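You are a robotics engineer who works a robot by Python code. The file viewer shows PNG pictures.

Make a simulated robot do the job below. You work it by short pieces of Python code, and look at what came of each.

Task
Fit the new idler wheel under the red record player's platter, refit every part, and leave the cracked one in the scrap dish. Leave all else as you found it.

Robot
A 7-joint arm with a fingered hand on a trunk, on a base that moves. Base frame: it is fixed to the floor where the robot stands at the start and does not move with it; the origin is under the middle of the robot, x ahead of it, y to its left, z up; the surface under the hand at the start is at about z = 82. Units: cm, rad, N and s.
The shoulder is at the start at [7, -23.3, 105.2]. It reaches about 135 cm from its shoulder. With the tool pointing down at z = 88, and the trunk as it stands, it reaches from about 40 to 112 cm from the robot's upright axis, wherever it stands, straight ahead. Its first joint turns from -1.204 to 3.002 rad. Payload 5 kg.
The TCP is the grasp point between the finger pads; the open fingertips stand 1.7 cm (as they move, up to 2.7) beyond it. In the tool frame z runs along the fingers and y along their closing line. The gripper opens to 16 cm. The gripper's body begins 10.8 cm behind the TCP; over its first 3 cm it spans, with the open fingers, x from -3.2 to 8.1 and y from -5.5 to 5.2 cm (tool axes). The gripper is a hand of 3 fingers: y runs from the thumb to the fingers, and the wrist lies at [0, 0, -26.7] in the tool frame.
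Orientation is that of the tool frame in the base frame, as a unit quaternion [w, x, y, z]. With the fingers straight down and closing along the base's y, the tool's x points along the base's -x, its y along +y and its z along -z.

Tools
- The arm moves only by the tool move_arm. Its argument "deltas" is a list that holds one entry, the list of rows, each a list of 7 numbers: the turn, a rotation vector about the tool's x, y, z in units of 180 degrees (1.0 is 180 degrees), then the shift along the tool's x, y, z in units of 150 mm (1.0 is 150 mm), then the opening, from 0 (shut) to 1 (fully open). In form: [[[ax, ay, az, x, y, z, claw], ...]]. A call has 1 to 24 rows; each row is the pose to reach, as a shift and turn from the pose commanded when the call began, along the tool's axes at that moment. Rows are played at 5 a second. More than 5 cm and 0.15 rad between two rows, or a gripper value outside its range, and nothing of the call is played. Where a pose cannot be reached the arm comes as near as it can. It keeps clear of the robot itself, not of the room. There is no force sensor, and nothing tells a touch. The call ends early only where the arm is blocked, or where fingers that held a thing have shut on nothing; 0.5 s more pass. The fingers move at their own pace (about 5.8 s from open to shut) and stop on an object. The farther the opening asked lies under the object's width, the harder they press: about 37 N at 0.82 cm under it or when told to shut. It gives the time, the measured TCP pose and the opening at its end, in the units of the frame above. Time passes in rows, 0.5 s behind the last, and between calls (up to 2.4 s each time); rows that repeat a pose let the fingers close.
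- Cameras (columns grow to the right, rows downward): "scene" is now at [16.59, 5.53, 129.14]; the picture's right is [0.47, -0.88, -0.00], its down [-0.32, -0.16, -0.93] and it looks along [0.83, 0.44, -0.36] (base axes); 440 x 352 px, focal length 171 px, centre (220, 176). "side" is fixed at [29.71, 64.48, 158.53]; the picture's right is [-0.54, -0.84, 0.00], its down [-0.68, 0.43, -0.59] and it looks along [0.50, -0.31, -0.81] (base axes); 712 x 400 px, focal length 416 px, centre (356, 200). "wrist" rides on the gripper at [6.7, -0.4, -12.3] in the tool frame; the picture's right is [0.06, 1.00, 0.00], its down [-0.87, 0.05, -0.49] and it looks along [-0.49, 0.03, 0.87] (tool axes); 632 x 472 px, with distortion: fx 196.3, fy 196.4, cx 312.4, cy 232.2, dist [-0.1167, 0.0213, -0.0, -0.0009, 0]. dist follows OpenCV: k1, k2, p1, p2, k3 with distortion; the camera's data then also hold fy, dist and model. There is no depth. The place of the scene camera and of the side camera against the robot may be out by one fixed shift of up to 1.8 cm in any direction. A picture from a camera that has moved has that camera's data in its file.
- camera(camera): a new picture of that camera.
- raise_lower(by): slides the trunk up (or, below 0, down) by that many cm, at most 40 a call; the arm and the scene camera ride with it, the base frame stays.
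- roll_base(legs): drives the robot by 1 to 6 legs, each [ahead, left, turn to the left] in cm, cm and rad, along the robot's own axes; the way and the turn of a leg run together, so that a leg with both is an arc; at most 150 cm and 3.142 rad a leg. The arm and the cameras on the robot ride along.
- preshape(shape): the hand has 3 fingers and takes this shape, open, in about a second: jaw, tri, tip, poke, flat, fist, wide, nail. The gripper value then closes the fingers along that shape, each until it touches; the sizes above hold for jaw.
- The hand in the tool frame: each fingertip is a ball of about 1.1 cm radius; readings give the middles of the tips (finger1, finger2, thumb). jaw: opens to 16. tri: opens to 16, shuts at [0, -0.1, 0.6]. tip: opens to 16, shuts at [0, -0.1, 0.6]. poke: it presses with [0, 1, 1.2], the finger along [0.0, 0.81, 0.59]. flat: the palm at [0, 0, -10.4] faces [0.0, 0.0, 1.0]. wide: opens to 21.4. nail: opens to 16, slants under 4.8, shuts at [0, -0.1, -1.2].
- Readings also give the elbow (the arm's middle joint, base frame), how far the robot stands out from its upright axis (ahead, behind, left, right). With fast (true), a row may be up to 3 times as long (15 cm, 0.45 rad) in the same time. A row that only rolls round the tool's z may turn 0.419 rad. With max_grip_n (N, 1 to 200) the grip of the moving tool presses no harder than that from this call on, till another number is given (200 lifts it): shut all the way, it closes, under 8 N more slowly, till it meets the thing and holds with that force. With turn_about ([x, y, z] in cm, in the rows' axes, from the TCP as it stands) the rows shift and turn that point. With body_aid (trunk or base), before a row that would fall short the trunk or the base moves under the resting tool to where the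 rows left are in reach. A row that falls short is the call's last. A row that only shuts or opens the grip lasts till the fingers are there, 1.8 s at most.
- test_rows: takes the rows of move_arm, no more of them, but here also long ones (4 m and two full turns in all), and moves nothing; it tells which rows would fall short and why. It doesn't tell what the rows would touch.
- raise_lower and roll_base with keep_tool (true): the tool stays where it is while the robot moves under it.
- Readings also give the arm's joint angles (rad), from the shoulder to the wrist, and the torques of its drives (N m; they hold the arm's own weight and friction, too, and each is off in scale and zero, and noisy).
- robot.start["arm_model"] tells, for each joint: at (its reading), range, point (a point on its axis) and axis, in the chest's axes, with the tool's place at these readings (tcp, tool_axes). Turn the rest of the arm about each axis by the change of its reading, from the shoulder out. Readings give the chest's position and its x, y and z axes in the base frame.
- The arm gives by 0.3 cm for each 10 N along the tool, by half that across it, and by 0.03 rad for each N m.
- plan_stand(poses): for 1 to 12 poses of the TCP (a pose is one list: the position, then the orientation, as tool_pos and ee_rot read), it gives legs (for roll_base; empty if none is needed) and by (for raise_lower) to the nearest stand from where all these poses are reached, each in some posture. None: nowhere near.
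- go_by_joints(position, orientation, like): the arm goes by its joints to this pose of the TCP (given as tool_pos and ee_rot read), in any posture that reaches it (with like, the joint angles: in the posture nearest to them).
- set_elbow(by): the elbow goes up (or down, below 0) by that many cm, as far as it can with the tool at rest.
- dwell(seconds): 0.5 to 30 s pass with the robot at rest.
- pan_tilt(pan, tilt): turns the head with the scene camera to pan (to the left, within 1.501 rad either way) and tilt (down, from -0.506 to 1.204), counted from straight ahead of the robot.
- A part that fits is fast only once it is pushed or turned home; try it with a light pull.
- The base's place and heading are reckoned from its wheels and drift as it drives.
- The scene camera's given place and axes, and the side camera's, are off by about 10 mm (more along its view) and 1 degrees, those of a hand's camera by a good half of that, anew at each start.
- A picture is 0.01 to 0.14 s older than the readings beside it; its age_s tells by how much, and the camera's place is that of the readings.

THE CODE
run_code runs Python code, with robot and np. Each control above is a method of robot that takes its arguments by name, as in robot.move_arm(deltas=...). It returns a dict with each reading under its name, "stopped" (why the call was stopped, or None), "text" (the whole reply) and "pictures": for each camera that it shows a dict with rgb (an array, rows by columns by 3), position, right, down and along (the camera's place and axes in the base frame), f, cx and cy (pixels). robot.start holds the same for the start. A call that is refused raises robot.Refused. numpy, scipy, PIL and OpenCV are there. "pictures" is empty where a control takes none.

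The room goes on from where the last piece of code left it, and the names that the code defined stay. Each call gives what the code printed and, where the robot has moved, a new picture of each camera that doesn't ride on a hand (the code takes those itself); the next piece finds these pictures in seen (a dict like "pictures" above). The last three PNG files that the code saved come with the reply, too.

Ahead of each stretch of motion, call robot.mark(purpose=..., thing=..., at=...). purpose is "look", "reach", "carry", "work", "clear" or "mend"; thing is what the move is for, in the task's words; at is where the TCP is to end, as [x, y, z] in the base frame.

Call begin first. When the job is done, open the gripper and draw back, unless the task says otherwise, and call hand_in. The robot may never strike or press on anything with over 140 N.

Request:
begin()

```text
The code runs in /workdir/runs/start0.
time: 0.0
tool_pos: [80.12, 1.63, 99.0]
ee_rot: [-0.001, 0.0, 1.0, 0.0]
opening: 15.99
shape: jaw
fingertips: [[1.5, 9.0, 0.68], [-1.49, 9.04, 0.72], [0.02, -9.18, 0.43]]
joint angles: [2.173, 0.237, -1.897, 1.485, -1.461, 0.592, 1.183]
joint torques: [45.43, 1.77, 14.09, -9.82, 0.24, 0.24, 0.11]
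elbow: [53.26, -32.89, 135.56]
trunk travel left (down, up): [-44.2, 49.8]
robot x, y, heading: [0.57, -0.08, 0.002]
stands out: [86.4, 28.0, 28.0, 42.4]
chest position: [0.51, -0.25, 105.16]
chest axes: [[1.0, 0.0, -0.0049], [0.0, 1.0, 0.0021], [0.0049, -0.0021, 1.0]]
head pan, tilt: [0.487, 0.36]
at 0 s; pictures: scene, side
```

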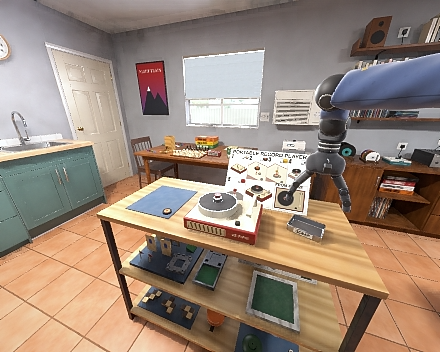

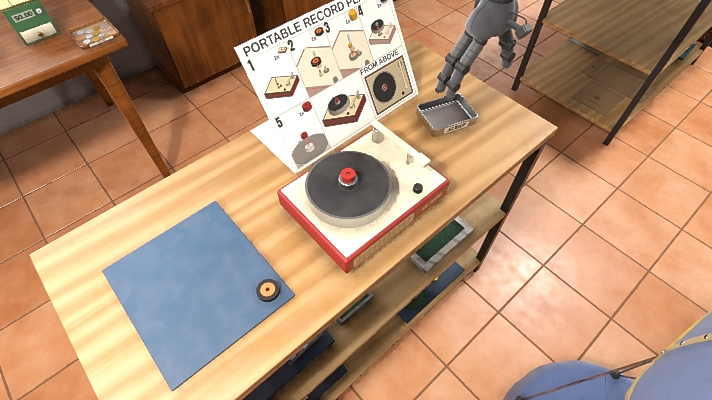

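```python
from PIL import Image
import cv2, json
print(robot.start.keys())
for k,v in robot.start.items():
    if k not in('pictures','text'): print(k,v)
def save(rgb,name,box=None,scale=1):
    im=Image.fromarray(np.asarray(rgb).astype(np.uint8))
    if box: im=im.crop(box)
    if scale!=1: im=im.resize((int(im.width*scale),int(im.height*scale)),Image.LANCZOS)
    im.save(name)
P=robot.start['pictures']
for k,v in P.items(): print(k,{a:b for a,b in v.items() if a!='rgb'})
w=robot.camera(camera='wrist')
print(w['text'])
W=w['pictures']['wrist']
print({a:b for a,b in W.items() if a!='rgb'})
save(P['side']['rgb'],'a.png',(220,0,440,180),6)
save(P['scene']['rgb'],'b.png',(170,130,350,260),7)
save(W['rgb'],'c.png',None,2)
```

```text
dict_keys(['stopped', 'text', 'time', 'tool_pos', 'ee_rot', 'opening', 'shape', 'fingertips', 'joint angles', 'joint torques', 'elbow', 'trunk travel left (down, up)', 'robot x, y, heading', 'stands out', 'chest position', 'chest axes', 'head pan, tilt', 'pictures', 'arm_model'])
stopped None
time 0.0
tool_pos [80.12, 1.63, 99.0]
ee_rot [-0.001, 0.0, 1.0, 0.0]
opening 15.99
shape jaw
fingertips [[1.5, 9.0, 0.68], [-1.49, 9.04, 0.72], [0.02, -9.18, 0.43]]
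joint angles [2.173, 0.237, -1.897, 1.485, -1.461, 0.592, 1.183]
joint torques [45.43, 1.77, 14.09, -9.82, 0.24, 0.24, 0.11]
elbow [53.26, -32.89, 135.56]
trunk travel left (down, up) [-44.2, 49.8]
robot x, y, heading [0.57, -0.08, 0.002]
stands out [86.4, 28.0, 28.0, 42.4]
chest position [0.51, -0.25, 105.16]
chest axes [[1.0, 0.0, -0.0049], [0.0, 1.0, 0.0021], [0.0049, -0.0021, 1.0]]
head pan, tilt [0.487, 0.36]
arm_model {'at': [2.17293, 0.23667, -1.89735, 1.48493, -1.46102, 0.59097, 1.18386], 'range': [[-1.15192, 2.96706], [-0.40143, 2.56563], [-2.56563, 2.56563], [0.03491, 2.51327], [-1.46608, 1.46608], [-2.00713, 2.00713], [-3.00197, 3.00197]], 'point': [[6.49, -14.3, 0.12], [6.49, -23.1, 0.14], [19.94, -27.03, 9.49], [52.7, -32.73, 30.78], [73.93, 4.15, 29.07], [78.86, 2.14, 21.3], [78.9, 2.12, 15.8]], 'axis': [[0.0, -1.0, 0.0021], [0.5705, -0.0018, -0.8213], [0.7984, -0.2334, 0.555], [-0.4785, 0.3135, 0.8202], [0.7642, -0.3114, 0.5649], [0.3774, 0.926, -0.0002], [0.0086, -0.0037, -1.0]], 'slides': [False, False, False, False, False, False, False], 'tcp': [79.09, 2.04, -5.38], 'tool_axes': [[-1.0, 0.0002, -0.0086], [0.0002, 1.0, -0.0037], [0.0086, -0.0037, -1.0]]}
scene {'position': array([ 16.59,   5.53, 129.14]), 'right': array([ 0.4679, -0.8838, -0.0042]), 'down': array([-0.3156, -0.1627, -0.9348]), 'along': array([ 0.8255,  0.4387, -0.3551]), 'f': 170.6, 'cx': 220.0, 'cy': 176.0, 'age_s': 0.107}
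wrist {'position': array([ 73.44,   1.18, 111.32]), 'right': array([-6.37e-02,  9.98e-01,  3.00e-04]), 'down': array([0.8697, 0.0553, 0.4904]), 'along': array([ 0.4895,  0.0315, -0.8715]), 'f': 196.3, 'cx': 312.4, 'cy': 232.2, 'fy': 196.4, 'dist': array([-0.1167,  0.0213, -0.    , -0.0009,  0.    ]), 'model': 'radial', 'age_s': 0.112}
side {'position': array([ 29.71,  64.48, 158.53]), 'right': array([-0.5361, -0.8442,  0.    ]), 'down': array([-0.6836,  0.4341, -0.5867]), 'along': array([ 0.4953, -0.3145, -0.8098]), 'f': 416.1, 'cx': 356.0, 'cy': 200.0, 'age_s': 0.127}
taken
{'position': array([ 73.44,   1.18, 111.32]), 'right': array([-6.37e-02,  9.98e-01,  3.00e-04]), 'down': array([0.8697, 0.0553, 0.4904]), 'along': array([ 0.4895,  0.0315, -0.8715]), 'f': 196.3, 'cx': 312.4, 'cy': 232.2, 'fy': 196.4, 'dist': array([-0.1167,  0.0213, -0.    , -0.0009,  0.    ]), 'model': 'radial', 'age_s': 0.112}
at 0 s; pictures: a.png, b.png, c.png
```

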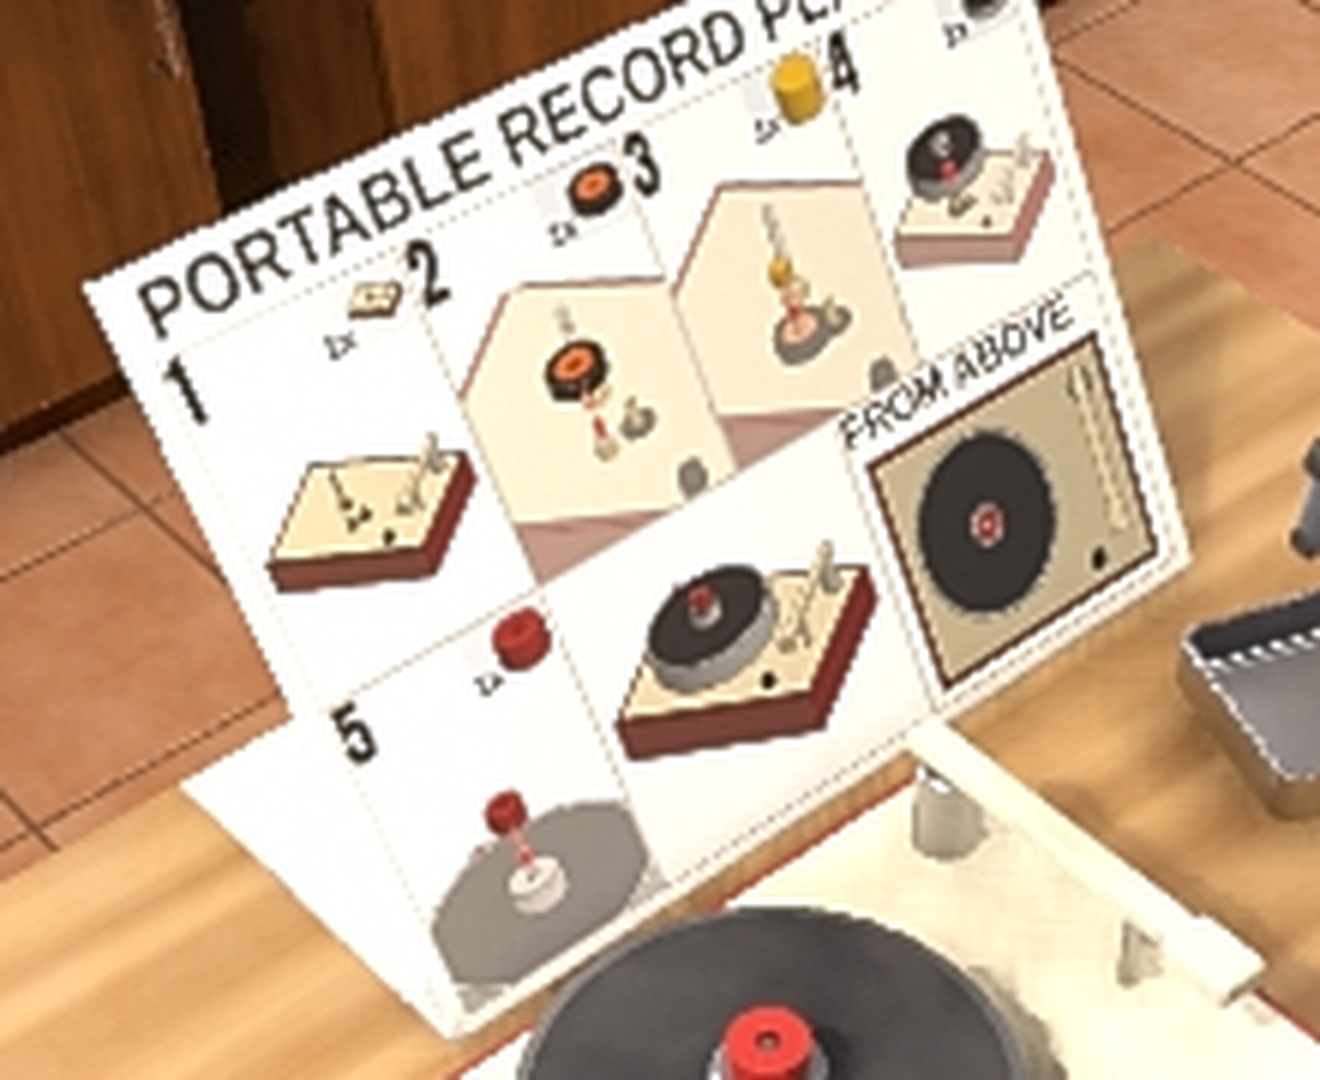

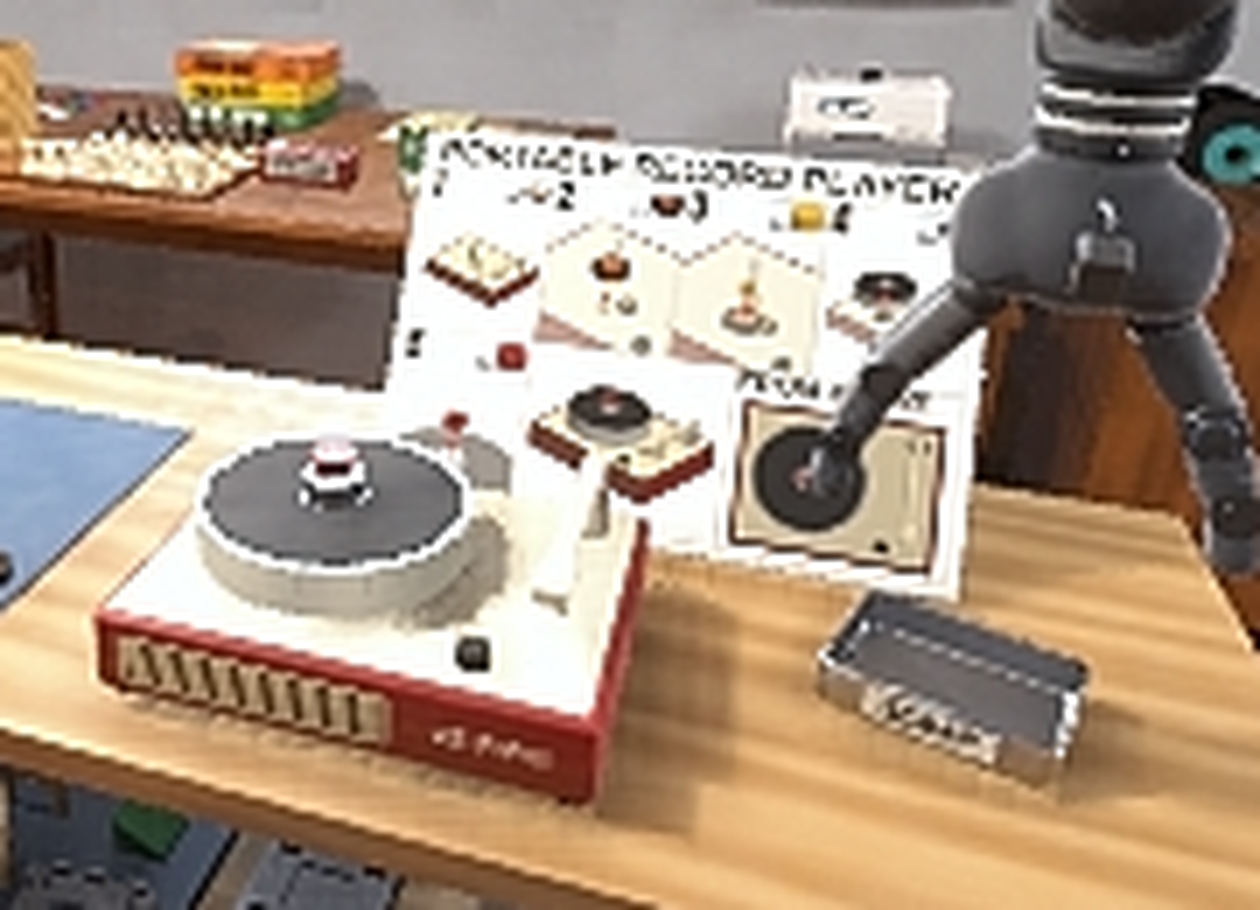

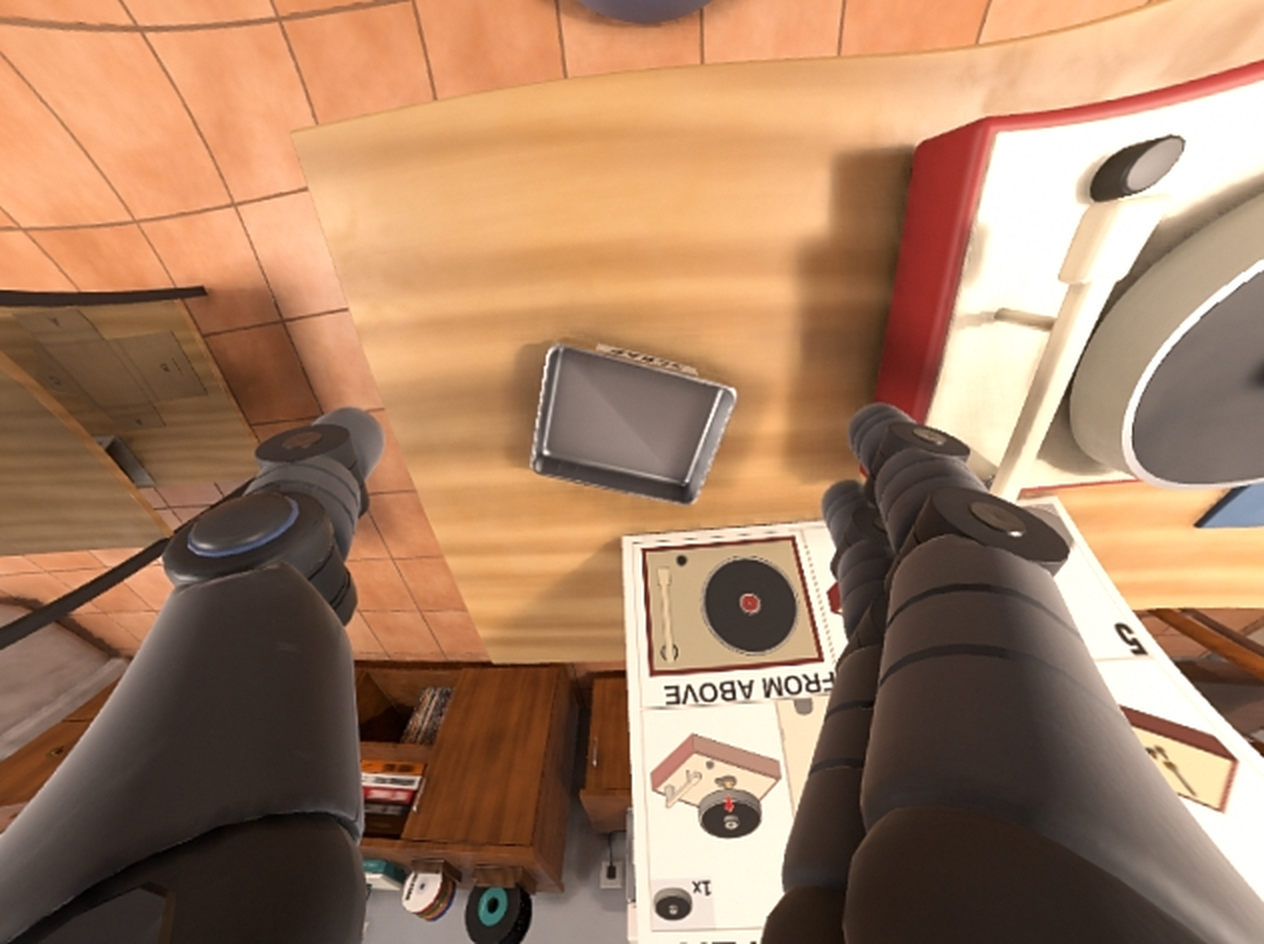

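```python
from scipy.spatial.transform import Rotation as Rot
def ray(c,u,v):
    fy=c.get('fy',c['f'])
    x=(u-c['cx'])/c['f']; y=(v-c['cy'])/fy
    if 'dist' in c:
        K=np.array([[c['f'],0,c['cx']],[0,fy,c['cy']],[0,0,1]])
        p=cv2.undistortPointsIter(np.array([[[u,v]]],float),K,np.array(c['dist'],float),None,None,(3,100,1e-9))[0,0]
        x,y=p
    d=np.array(c['along'])+x*np.array(c['right'])+y*np.array(c['down'])
    return np.array(c['position'],float),d/np.linalg.norm(d)
def onz(c,u,v,z):
    o,d=ray(c,u,v); return o+d*(z-o[2])/d[2]
def proj(c,p):
    p=np.atleast_2d(np.array(p,float))-np.array(c['position'])
    X=p@np.array(c['right']);Y=p@np.array(c['down']);Z=p@np.array(c['along'])
    x=X/Z;y=Y/Z
    if 'dist' in c:
        k1,k2,p1,p2,k3=c['dist'];r2=x*x+y*y
        s=1+k1*r2+k2*r2**2+k3*r2**3
        x,y=x*s+2*p1*x*y+p2*(r2+2*x*x),y*s+p1*(r2+2*y*y)+2*p2*x*y
    return np.stack([c['cx']+c['f']*x,c['cy']+c.get('fy',c['f'])*y],-1)
def tri(obs):
    A=np.zeros((3,3));b=np.zeros(3);rs=[]
    for c,u,v in obs:
        o,d=ray(c,u,v);M=np.eye(3)-np.outer(d,d);A+=M;b+=M@o;rs.append((o,M))
    p=np.linalg.solve(A,b)
    return p,[np.linalg.norm(M@(p-o)) for o,M in rs]
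from PIL import ImageDraw
def zoom(rgb,name,box,scale,step=10,pts=None):
    im=Image.fromarray(np.clip(np.asarray(rgb),0,255).astype(np.uint8)).crop(box)
    im=im.resize((int(im.width*scale),int(im.height*scale)),Image.BICUBIC)
    d=ImageDraw.Draw(im)
    if step:
        for u in range((box[0]//step+1)*step,box[2],step):
            x=(u-box[0]+.5)*scale; d.line([(x,0),(x,8)],fill=(0,255,0)); d.text((x+2,8),str(u),fill=(0,160,0))
        for v in range((box[1]//step+1)*step,box[3],step):
            y=(v-box[1]+.5)*scale; d.line([(0,y),(8,y)],fill=(0,255,0)); d.text((10,y-5),str(v),fill=(0,160,0))
    if pts is not None:
        for u,v in pts:
            x=(u-box[0]+.5)*scale;y=(v-box[1]+.5)*scale
            d.ellipse([x-1.2,y-1.2,x+1.2,y+1.2],fill=(0,255,0))
    im.save(name)
def avg(cam,n=6):
    ps=[robot.camera(camera=cam)['pictures'][cam] for i in range(n)]
    c=dict(ps[-1]); c['rgb']=np.mean([p['rgb'].astype(float) for p in ps],0); return c
S0=avg('side',4);C0=avg('scene',4);W0=W
print(np.abs(S0['rgb']-P['side']['rgb']).mean())
zoom(S0['rgb'],'a.png',(270,115,460,280),7)
zoom(C0['rgb'],'b.png',(150,180,270,250),11)
zoom(S0['rgb'],'c.png',(235,260,305,320),14)
```

```text
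0.6942711259363296
at 0 s; pictures: a.png, b.png, c.png
```

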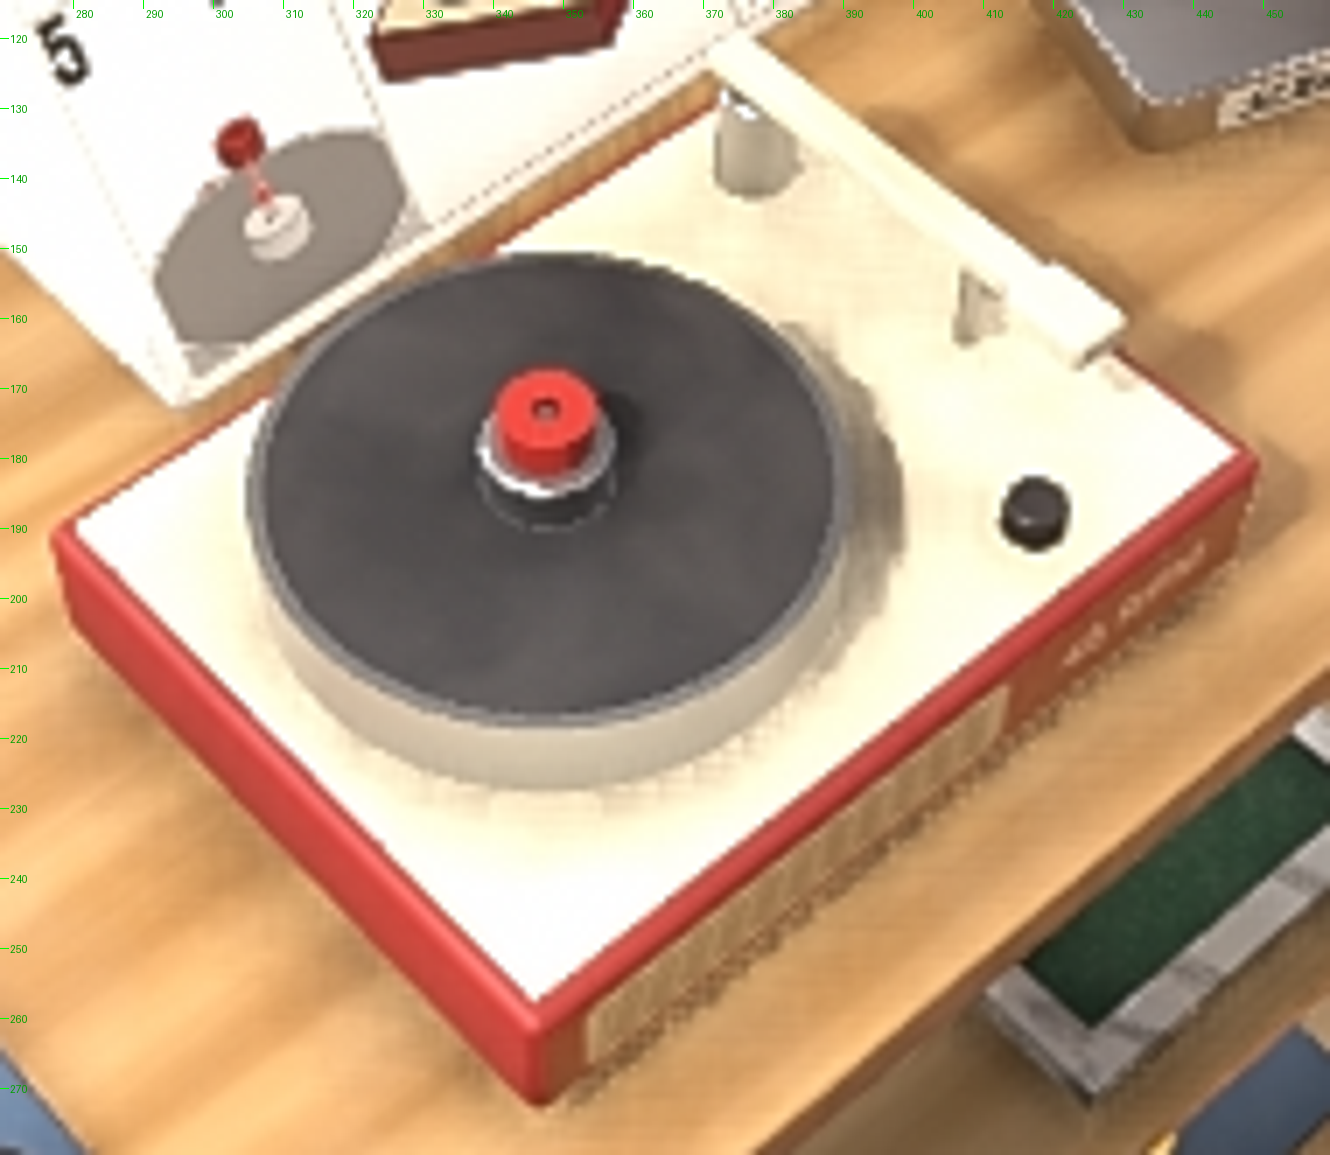

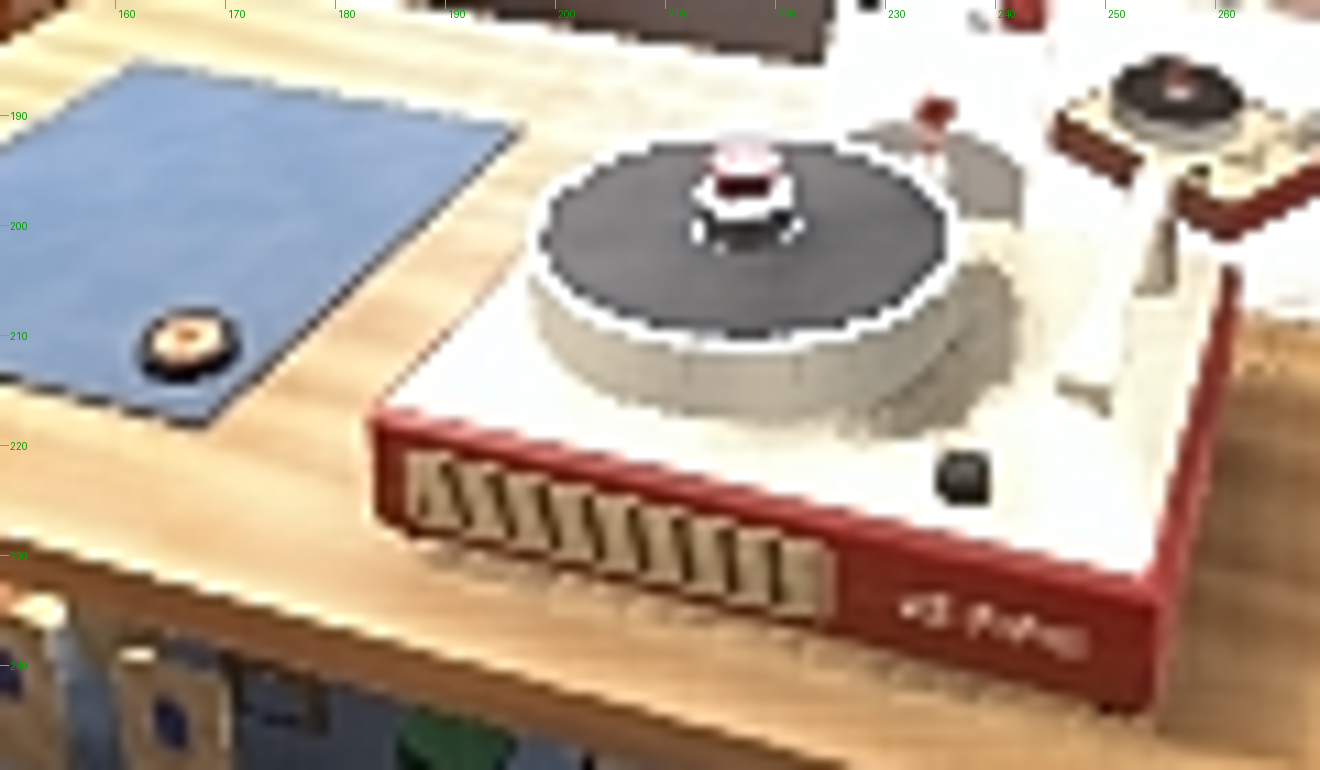

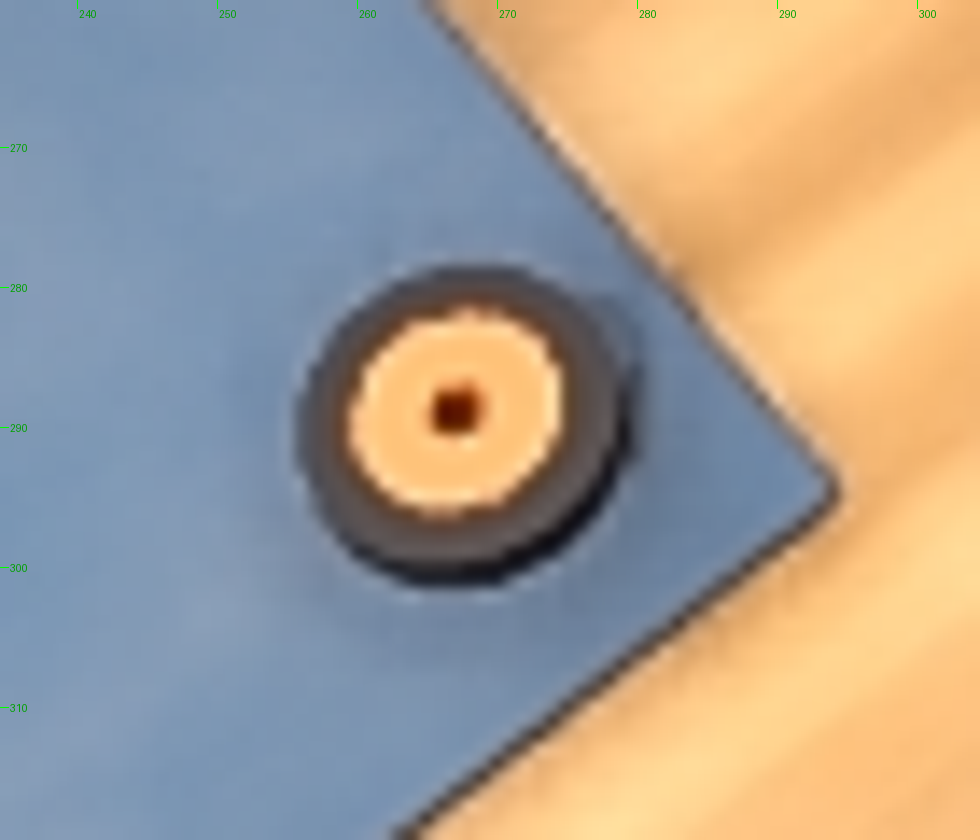

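```python
pts={'redtop':[(S0,347.6,172.8),(C0,217.3,193.7)],
'wheel':[(S0,267,288.8),(C0,166.4,210)],
'matFR':[(S0,294.5,294.5),(C0,168,218.3)],
'matBR':[(S0,216,201),(C0,197,191)],
'matBL':[(S0,103,270),(C0,162,185)],
'deckFL':[(S0,346,257.7),(C0,184.3,216.3)],
'deckFR':[(S0,446.7,179),(C0,253.6,232),(W0,498,65.5)],
'knob':[(S0,417.4,186.3),(C0,237,221.3),(W0,577.5,82)],
'tabFR':[(S0,557,128),(C0,388,292),(W0,146,65.5)],
}
for k,o in pts.items():
    p,r=tri(o);print(k,p.round(2),np.round(r,2))
print([onz(S0,u,v,82).round(1) for u,v in [(294.5,294.5),(216,201),(103,270),(172,390),(557,128),(30,255),(415,40),(295,172),(251,130),(418,92)]])
print([onz(W0,u,v,82).round(1) for u,v in [(146,65.5),(245,330),(311,268),(528,249)]])
print('dish',[onz(W0,u,v,85).round(1) for u,v in [(276,171),(369,194),(348,252),(265,235)]])
print('dish',[onz(S0,u,v,85).round(1) for u,v in [(417,106),(458,93),(479,117),(434,131)]])
for n,(u0,u1,v,z) in dict(red=(340,355.3,173,95),hub=(337.5,357.7,178,93.5),plat=(304.7,391,184,92),wheel=(255.5,278.5,289,83)).items():
    print(n,np.linalg.norm(onz(S0,u0,v,z)-onz(S0,u1,v,z)))
zoom(S0['rgb'],'a.png',(0,0,712,400),2,50)
zoom(C0['rgb'],'b.png',(0,0,440,352),3,50)
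```

```text
redtop [74.72 37.85 95.61] [0.08 0.08]
wheel [66.36 61.14 85.2 ] [0.24 0.24]
matFR [63.12 57.18 83.84] [0.2 0.2]
matBR [92.01 61.63 84.  ] [0.32 0.32]
matBL [88.   86.53 84.33] [0.54 0.54]
deckFL [61.95 46.23 89.14] [0.05 0.05]
deckFR [66.08 18.48 89.33] [0.24 0.42 0.3 ]
knob [67.26 25.51 90.67] [0.12 0.37 0.3 ]
tabFR [ 67.01 -19.99  82.95] [0.55 0.48 0.09]
[array([63.7, 57.1, 82. ]), array([93.3, 61.7, 82. ]), array([89.2, 87.4, 82. ]), array([59.6, 82.7, 82. ]), array([ 68. , -21.7,  82. ]), array([100.9,  99.3,  82. ]), array([119.1, -14.3,  82. ]), array([91.3, 42.6, 82. ]), array([110. ,  45.7,  82. ]), array([98.7,  0.1, 82. ])]
[array([ 66.7, -20.6,  82. ]), array([119.3, -13. ,  82. ]), array([97.8,  2.5, 82. ]), array([91.1, 47.8, 82. ])]
dish [array([79.2, -3.3, 85. ]), array([81.6,  9.7, 85. ]), array([91.6,  8.2, 85. ]), array([89.2, -5.2, 85. ])]
dish [array([91.7,  6.3, 85. ]), array([89.9, -6.2, 85. ]), array([79.9, -4.6, 85. ]), array([82.2,  8.3, 85. ])]
red 3.0270795752882176
hub 4.0538649402010565
plat 17.528312873511414
wheel 4.4639580062560595
at 0 s; pictures: a.png, b.png
```

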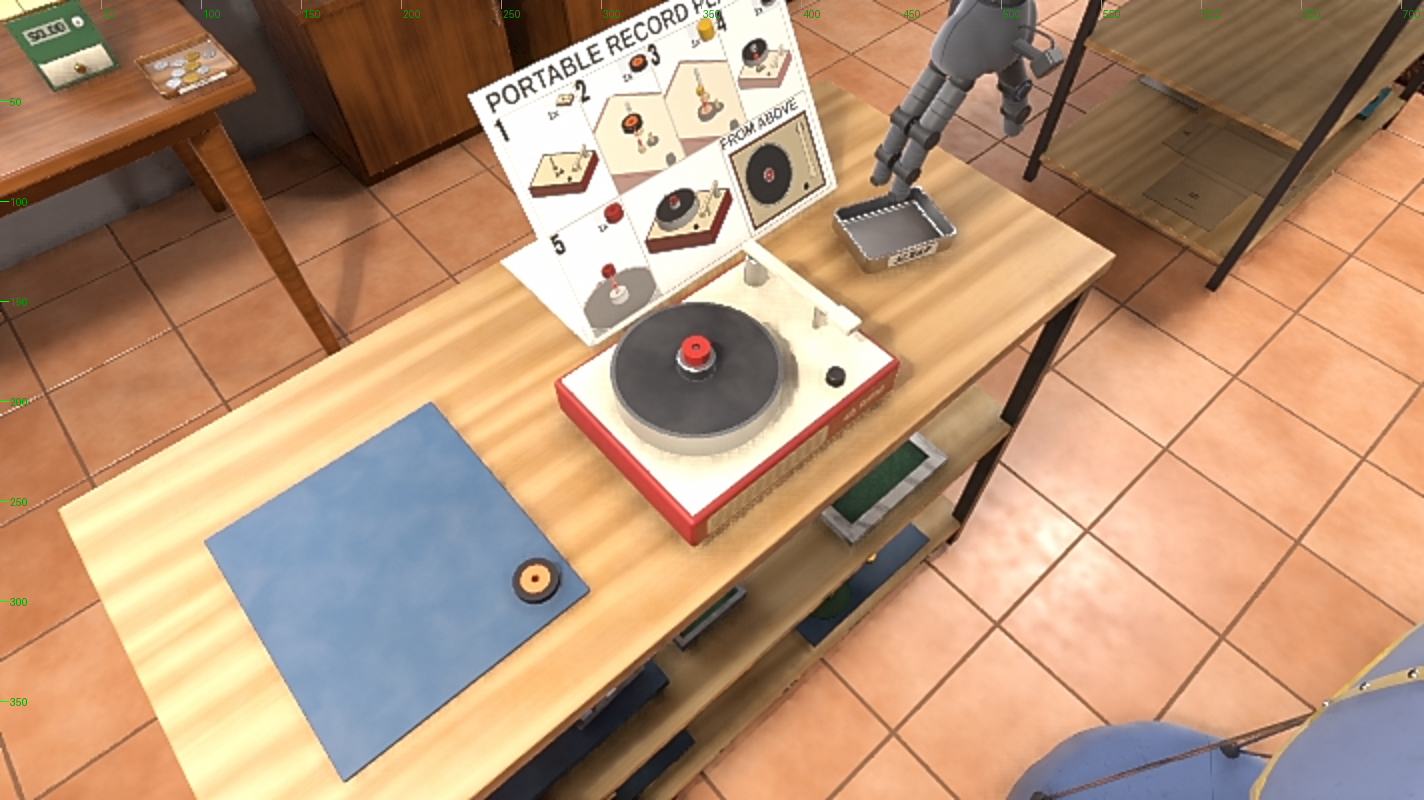

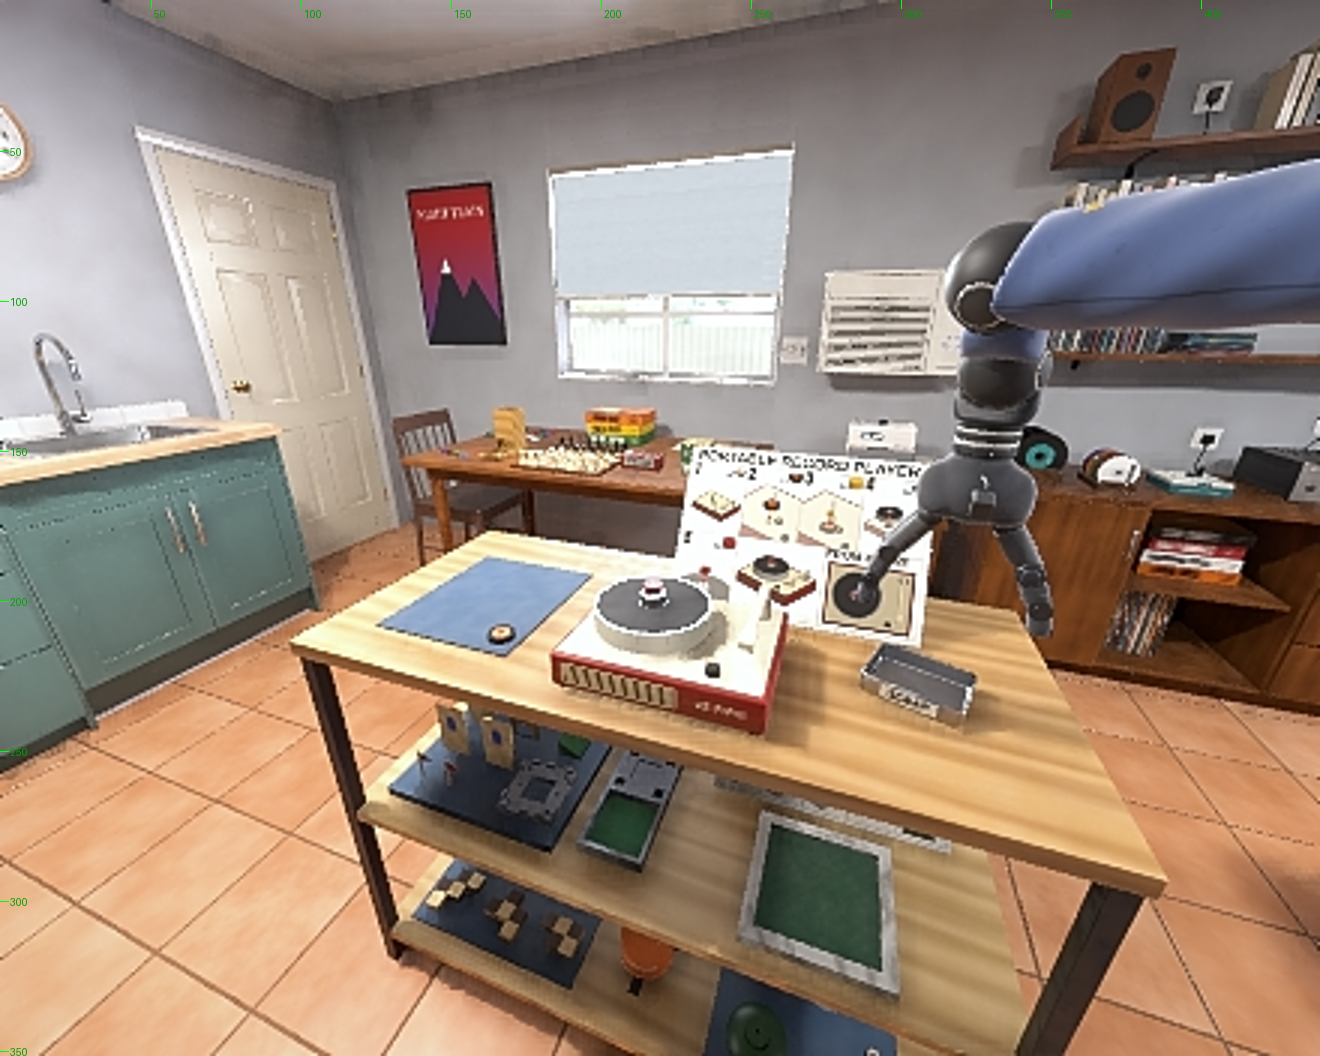

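```python
qd=[0,0,1,0]
poses=[[75,38,95]+qd,[75,38,104]+qd,[80,74,88]+qd,[80,74,102]+qd,[66,61,84]+qd,[64,78,84]+qd,[85,2,88]+qd,[85,2,100]+qd]
r=robot.plan_stand(poses=poses);print(r['text'])
AM=robot.start['arm_model']
def fk(q):
    R=np.eye(3);t=np.zeros(3);pts=[]
    for i in range(7):
        a=np.array(AM['axis'][i]);a=a/np.linalg.norm(a);p=np.array(AM['point'][i])
        pts.append(R@p+t)
        Ri=Rot.from_rotvec(a*(q[i]-AM['at'][i])).as_matrix()
        t=t+R@(p-Ri@p);R=R@Ri
    return R@np.array(AM['tcp'])+t,R@np.array(AM['tool_axes']).T,pts
from scipy.optimize import least_squares
rng_=np.array(AM['range'])
Rd=np.diag([-1.,1,-1])
def Ryaw(a): return Rot.from_euler('z',a).as_matrix()@Rd
def ik(p,R,q0):
    mid=rng_.mean(1);half=(rng_[:,1]-rng_[:,0])/2
    def f(q):
        pp,RR,_=fk(q)
        return np.r_[(pp-p),50*Rot.from_matrix(RR@R.T).as_rotvec(),0.3*((q-mid)/half)**3]
    s=least_squares(f,np.clip(q0,rng_[:,0]+1e-3,rng_[:,1]-1e-3),bounds=(rng_[:,0],rng_[:,1]))
    return s.x,np.linalg.norm(s.fun[:6])
for by,bz in [(30,0),(36,10),(36,20),(45,10),(45,20),(55,20)]:
    print(by,bz)
    for p in poses:
        q,e=ik(np.array(p[:3])-[0.5,by,105.2+bz],Rd,np.array(AM['at']))
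        print('  ',p[:3],q.round(2),round(e,2),'margin',np.minimum(q-rng_[:,0],rng_[:,1]-q).min().round(2),'elbow',(fk(q)[2][3]+[.5,by,105.2+bz]).round(0))
```

```text
legs: [[15.0, 37.5, 0.0]]
by: 0.0
30 0
   [75, 38, 95] [ 2.29  0.14 -2.1   1.64 -1.11  0.69  1.47] 0.0 margin 0.36 elbow [ 50.   2. 141.]
   [75, 38, 104] [ 2.42  0.11 -2.14  1.56 -1.13  0.85  1.4 ] 0.0 margin 0.34 elbow [ 46.   4. 146.]
   [80, 74, 88] [ 1.93 -0.4  -1.79  0.84 -1.47  0.48  1.24] 4.67 margin 0.0 elbow [ 54.  32. 122.]
   [80, 74, 102] [ 2.23 -0.4  -2.04  0.92 -1.25  0.91  1.36] 6.56 margin 0.0 elbow [ 48.  32. 135.]
   [66, 61, 84] [ 2.13 -0.19 -1.96  1.53 -1.09  0.57  1.75] 0.0 margin 0.22 elbow [ 54.  21. 133.]
   [64, 78, 84] [ 1.89 -0.4  -1.65  1.15 -1.47  0.35  1.56] 2.88 margin 0.0 elbow [ 55.  32. 121.]
   [85, 2, 88] [ 2.21  0.54 -2.3   1.55 -1.22  0.55  0.9 ] 0.0 margin 0.24 elbow [ 48. -20. 133.]
   [85, 2, 100] [ 2.38  0.46 -2.4   1.47 -1.26  0.74  0.83] 0.0 margin 0.17 elbow [ 44. -16. 141.]
36 10
   [75, 38, 95] [ 2.16  0.25 -2.1   1.74 -1.11  0.51  1.46] 0.0 margin 0.36 elbow [ 54.   2. 145.]
   [75, 38, 104] [ 2.29  0.23 -2.12  1.71 -1.12  0.65  1.42] 0.0 margin 0.35 elbow [ 50.   3. 151.]
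   [80, 74, 88] [ 1.85 -0.4  -1.94  0.85 -1.38  0.51  1.25] 0.06 margin 0.0 elbow [ 56.  38. 128.]
   [80, 74, 102] [ 2.03 -0.4  -1.92  0.82 -1.47  0.67  1.18] 1.13 margin 0.0 elbow [ 53.  38. 136.]
   [66, 61, 84] [ 1.98 -0.09 -1.99  1.65 -1.08  0.38  1.75] 0.0 margin 0.31 elbow [ 58.  22. 136.]
   [64, 78, 84] [ 1.95 -0.39 -1.95  1.3  -1.14  0.48  1.73] 0.01 margin 0.01 elbow [ 54.  37. 133.]
   [85, 2, 88] [ 2.06  0.66 -2.25  1.55 -1.22  0.39  0.83] 0.0 margin 0.25 elbow [ 49. -19. 135.]
   [85, 2, 100] [ 2.25  0.59 -2.34  1.52 -1.25  0.57  0.8 ] 0.0 margin 0.21 elbow [ 46. -16. 144.]
36 20
   [75, 38, 95] [ 2.01  0.26 -2.1   1.75 -1.1   0.35  1.46] 0.0 margin 0.37 elbow [ 58.   2. 147.]
   [75, 38, 104] [ 2.15  0.25 -2.1   1.75 -1.1   0.49  1.46] 0.0 margin 0.36 elbow [ 54.   2. 154.]
   [80, 74, 88] [ 1.71 -0.4  -1.94  0.83 -1.33  0.39  1.26] 0.03 margin 0.0 elbow [ 57.  38. 131.]
   [80, 74, 102] [ 1.87 -0.4  -1.86  0.81 -1.46  0.48  1.2 ] 0.15 margin 0.0 elbow [ 55.  38. 139.]
   [66, 61, 84] [ 1.82 -0.1  -2.    1.61 -1.1   0.23  1.71] 0.0 margin 0.3 elbow [ 61.  22. 138.]
   [64, 78, 84] [ 1.77 -0.4  -1.96  1.26 -1.18  0.32  1.68] 0.01 margin 0.01 elbow [ 57.  38. 134.]
   [85, 2, 88] [ 1.89  0.68 -2.17  1.54 -1.19  0.26  0.83] 0.0 margin 0.27 elbow [ 51. -20. 138.]
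   [85, 2, 100] [ 2.09  0.65 -2.26  1.55 -1.23  0.42  0.83] 0.0 margin 0.24 elbow [ 48. -19. 147.]
45 10
   [75, 38, 95] [ 2.18  0.39 -2.14  1.81 -1.13  0.48  1.37] 0.0 margin 0.34 elbow [ 52.   4. 144.]
   [75, 38, 104] [ 2.31  0.36 -2.16  1.77 -1.15  0.62  1.33] 0.0 margin 0.32 elbow [ 48.   5. 150.]
   [80, 74, 88] [ 1.98 -0.23 -2.08  1.19 -1.14  0.59  1.45] 0.0 margin 0.17 elbow [ 57.  38. 135.]
   [80, 74, 102] [ 2.18 -0.26 -2.14  1.16 -1.12  0.83  1.43] 0.0 margin 0.14 elbow [ 52.  39. 145.]
   [66, 61, 84] [ 2.    0.06 -2.01  1.8  -1.07  0.33  1.73] 0.0 margin 0.4 elbow [ 59.  22. 138.]
   [64, 78, 84] [ 1.97 -0.23 -1.96  1.53 -1.1   0.41  1.78] 0.0 margin 0.18 elbow [ 57.  38. 135.]
   [85, 2, 88] [ 2.07  0.74 -2.27  1.49 -1.25  0.39  0.68] 0.0 margin 0.21 elbow [ 46. -14. 134.]
   [85, 2, 100] [ 2.26  0.67 -2.39  1.46 -1.29  0.56  0.64] 0.0 margin 0.17 elbow [ 44. -11. 142.]
45 20
   [75, 38, 95] [ 2.02  0.4  -2.12  1.82 -1.12  0.32  1.37] 0.0 margin 0.35 elbow [ 55.   3. 147.]
   [75, 38, 104] [ 2.17  0.39 -2.14  1.81 -1.13  0.46  1.37] 0.0 margin 0.34 elbow [ 52.   4. 154.]
   [80, 74, 88] [ 1.82 -0.23 -2.06  1.16 -1.15  0.44  1.42] 0.0 margin 0.17 elbow [ 60.  38. 137.]
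   [80, 74, 102] [ 2.04 -0.24 -2.1   1.19 -1.13  0.66  1.45] 0.0 margin 0.17 elbow [ 56.  38. 148.]
   [66, 61, 84] [ 1.84  0.05 -2.03  1.76 -1.08  0.19  1.7 ] 0.0 margin 0.38 elbow [ 62.  23. 139.]
   [64, 78, 84] [ 1.8  -0.24 -1.97  1.49 -1.13  0.26  1.74] 0.0 margin 0.17 elbow [ 60.  38. 136.]
   [85, 2, 88] [ 1.89  0.78 -2.18  1.48 -1.22  0.27  0.68] 0.0 margin 0.25 elbow [ 48. -15. 137.]
   [85, 2, 100] [ 2.1   0.73 -2.29  1.49 -1.26  0.42  0.68] 0.0 margin 0.2 elbow [ 46. -14. 146.]
55 20
   [75, 38, 95] [ 2.04  0.56 -2.15  1.86 -1.15  0.3   1.24] 0.0 margin 0.31 elbow [ 52.   5. 146.]
   [75, 38, 104] [ 2.19  0.54 -2.18  1.85 -1.17  0.43  1.24] 0.0 margin 0.3 elbow [ 49.   6. 153.]
   [80, 74, 88] [ 1.85 -0.05 -2.07  1.37 -1.12  0.38  1.44] 0.0 margin 0.35 elbow [ 61.  38. 139.]
   [80, 74, 102] [ 2.06 -0.06 -2.09  1.39 -1.11  0.58  1.45] 0.0 margin 0.34 elbow [ 57.  38. 150.]
   [66, 61, 84] [ 1.85  0.22 -2.06  1.89 -1.08  0.14  1.64] 0.0 margin 0.39 elbow [ 61.  23. 139.]
   [64, 78, 84] [ 1.83 -0.07 -2.    1.69 -1.09  0.21  1.75] 0.0 margin 0.33 elbow [ 61.  39. 138.]
   [85, 2, 88] [ 1.89  0.85 -2.19  1.37 -1.25  0.28  0.5 ] 0.0 margin 0.22 elbow [ 45.  -8. 136.]
   [85, 2, 100] [ 2.1   0.81 -2.32  1.38 -1.3   0.42  0.49] 0.0 margin 0.17 elbow [ 43.  -7. 144.]
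at 0 s; pictures: scene, side
```

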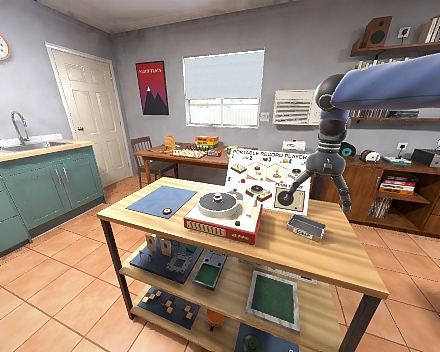

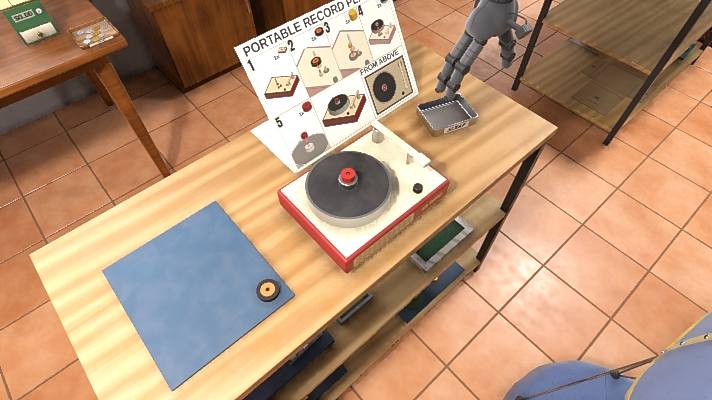

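```python
robot.mark(purpose='reach',thing="red cap on the record player's platter",at=[75,38,100])
r=robot.raise_lower(by=8);print(r['text'])
r=robot.roll_base(legs=[[2,47,0]]);print(r['text'])
last=r
def wshot(n=3):
    c=avg('wrist',n); c['tcp']=np.array(last['tool_pos']); c['q']=np.array(last['ee_rot']); c['tips']=np.array(last['fingertips']); return c
W1=wshot()
zoom(W1['rgb'],'c.png',(0,0,632,472),2,50)
```

```text
time: 1.5
tool_pos: [80.15, 1.66, 106.89]
ee_rot: [-0.001, 0.0, 1.0, 0.001]
opening: 15.99
shape: jaw
fingertips: [[1.51, 9.03, 0.59], [-1.5, 8.99, 0.65], [0.02, -9.18, 0.43]]
joint angles: [2.171, 0.237, -1.897, 1.487, -1.461, 0.592, 1.185]
joint torques: [45.67, 1.05, 14.46, -10.04, 0.14, 0.15, 0.33]
elbow: [53.28, -33.23, 143.38]
trunk travel left (down, up): [-52.2, 41.8]
robot x, y, heading: [0.57, -0.08, 0.002]
stands out: [86.4, 28.0, 28.0, 42.4]
chest position: [0.54, -0.13, 113.1]
chest axes: [[1.0, 0.0, -0.0051], [0.0, 1.0, 0.0022], [0.0051, -0.0022, 1.0]]
head pan, tilt: [0.487, 0.36]
time: 4.4
tool_pos: [82.13, 47.76, 106.98]
ee_rot: [-0.001, 0.0, 1.0, 0.002]
opening: 16.0
shape: jaw
fingertips: [[1.51, 9.03, 0.59], [-1.5, 8.99, 0.65], [0.02, -9.18, 0.43]]
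joint angles: [2.173, 0.239, -1.897, 1.487, -1.461, 0.592, 1.185]
joint torques: [44.74, -0.75, 14.73, -10.65, 0.36, 0.33, 0.3]
elbow: [55.54, 13.19, 143.74]
trunk travel left (down, up): [-52.3, 41.7]
robot x, y, heading: [1.7, 46.24, 0.0]
stands out: [86.4, 28.0, 28.0, 42.7]
chest position: [2.5, 45.94, 113.11]
chest axes: [[1.0, -0.0002, -0.0049], [0.0002, 1.0, 0.0029], [0.0049, -0.0029, 1.0]]
head pan, tilt: [0.487, 0.36]
at 4 s; pictures: scene, side, c.png
```

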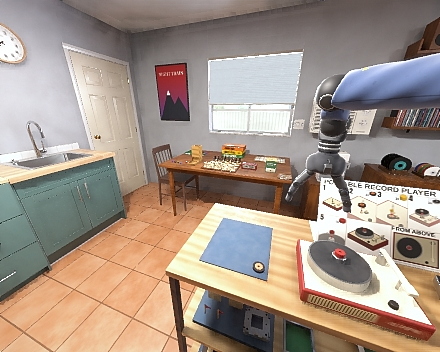

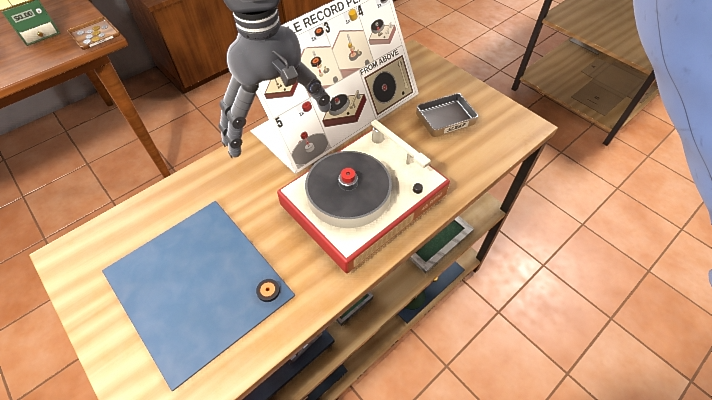

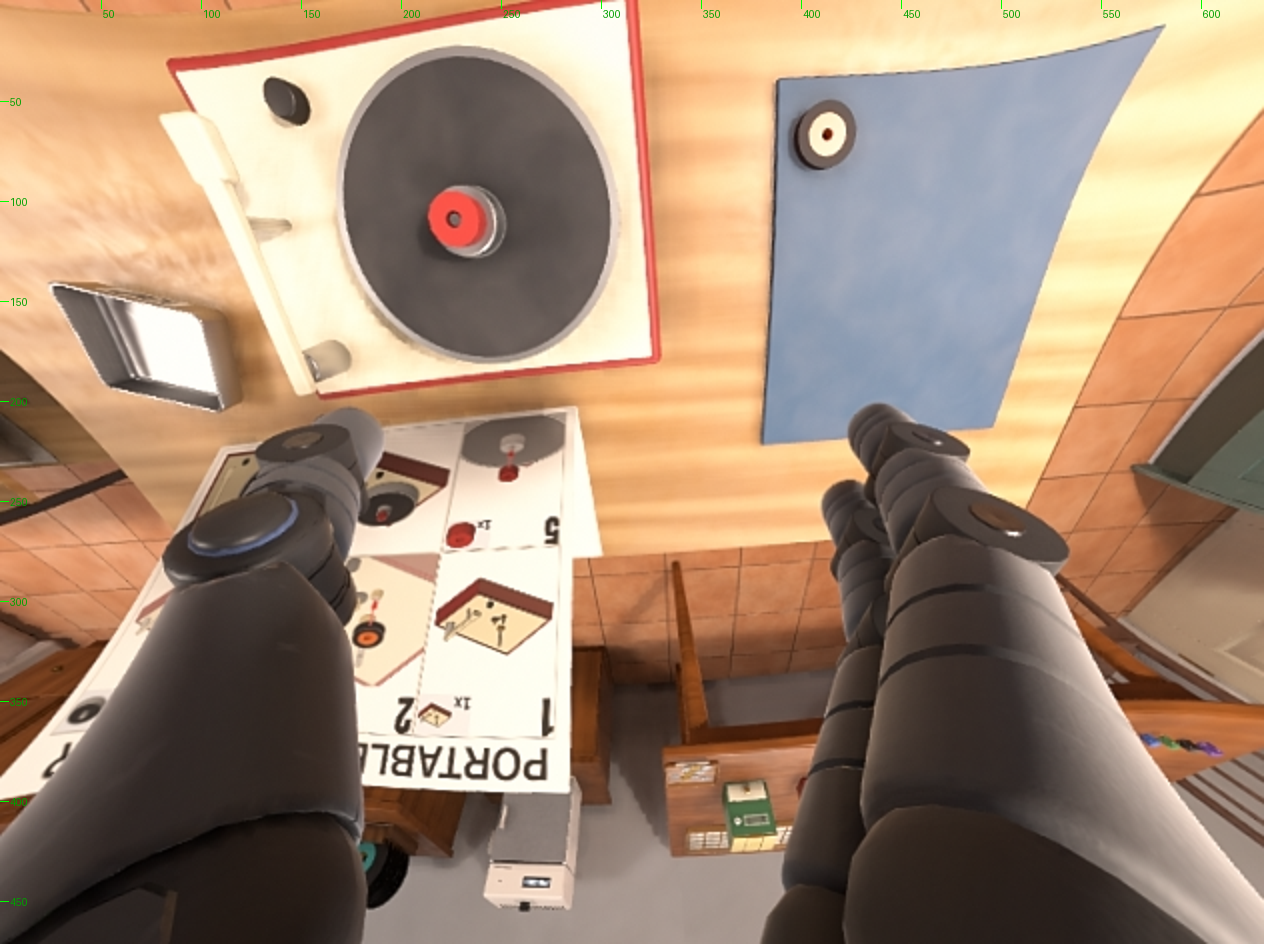

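```python
S1=avg('side',3);C1=avg('scene',3)
zoom(W1['rgb'],'a.png',(195,75,275,145),14)
zoom(W1['rgb'],'b.png',(375,30,455,100),14)
zoom(C1['rgb'],'c.png',(280,220,440,345),8)
print({a:b for a,b in W1.items() if a!='rgb'})
print(tri([(W1,227,109),(S0,347.6,172.8)]))
print(tri([(W1,413.3,66.7),(S0,267,288.8)]))
```

```text
{'position': array([ 75.55,  47.27, 119.35]), 'right': array([-0.0606,  0.9982,  0.0038]), 'down': array([0.87  , 0.0509, 0.4904]), 'along': array([ 0.4893,  0.033 , -0.8715]), 'f': 196.3, 'cx': 312.4, 'cy': 232.2, 'fy': 196.4, 'dist': array([-0.1167,  0.0213, -0.    , -0.0009,  0.    ]), 'model': 'radial', 'age_s': 0.125, 'tcp': array([ 82.13,  47.76, 106.98]), 'q': array([-0.001,  0.   ,  1.   ,  0.002]), 'tips': array([[ 1.51,  9.03,  0.59],
       [-1.5 ,  8.99,  0.65],
       [ 0.02, -9.18,  0.43]])}
(array([74.23673688, 38.20368003, 96.14671761]), [np.float64(0.06671912741362816), np.float64(0.06671912741362493)])
(array([66.04306923, 61.3998792 , 85.54037619]), [np.float64(0.17310568098648504), np.float64(0.17310568098644835)])
at 4 s; pictures: a.png, b.png, c.png
```

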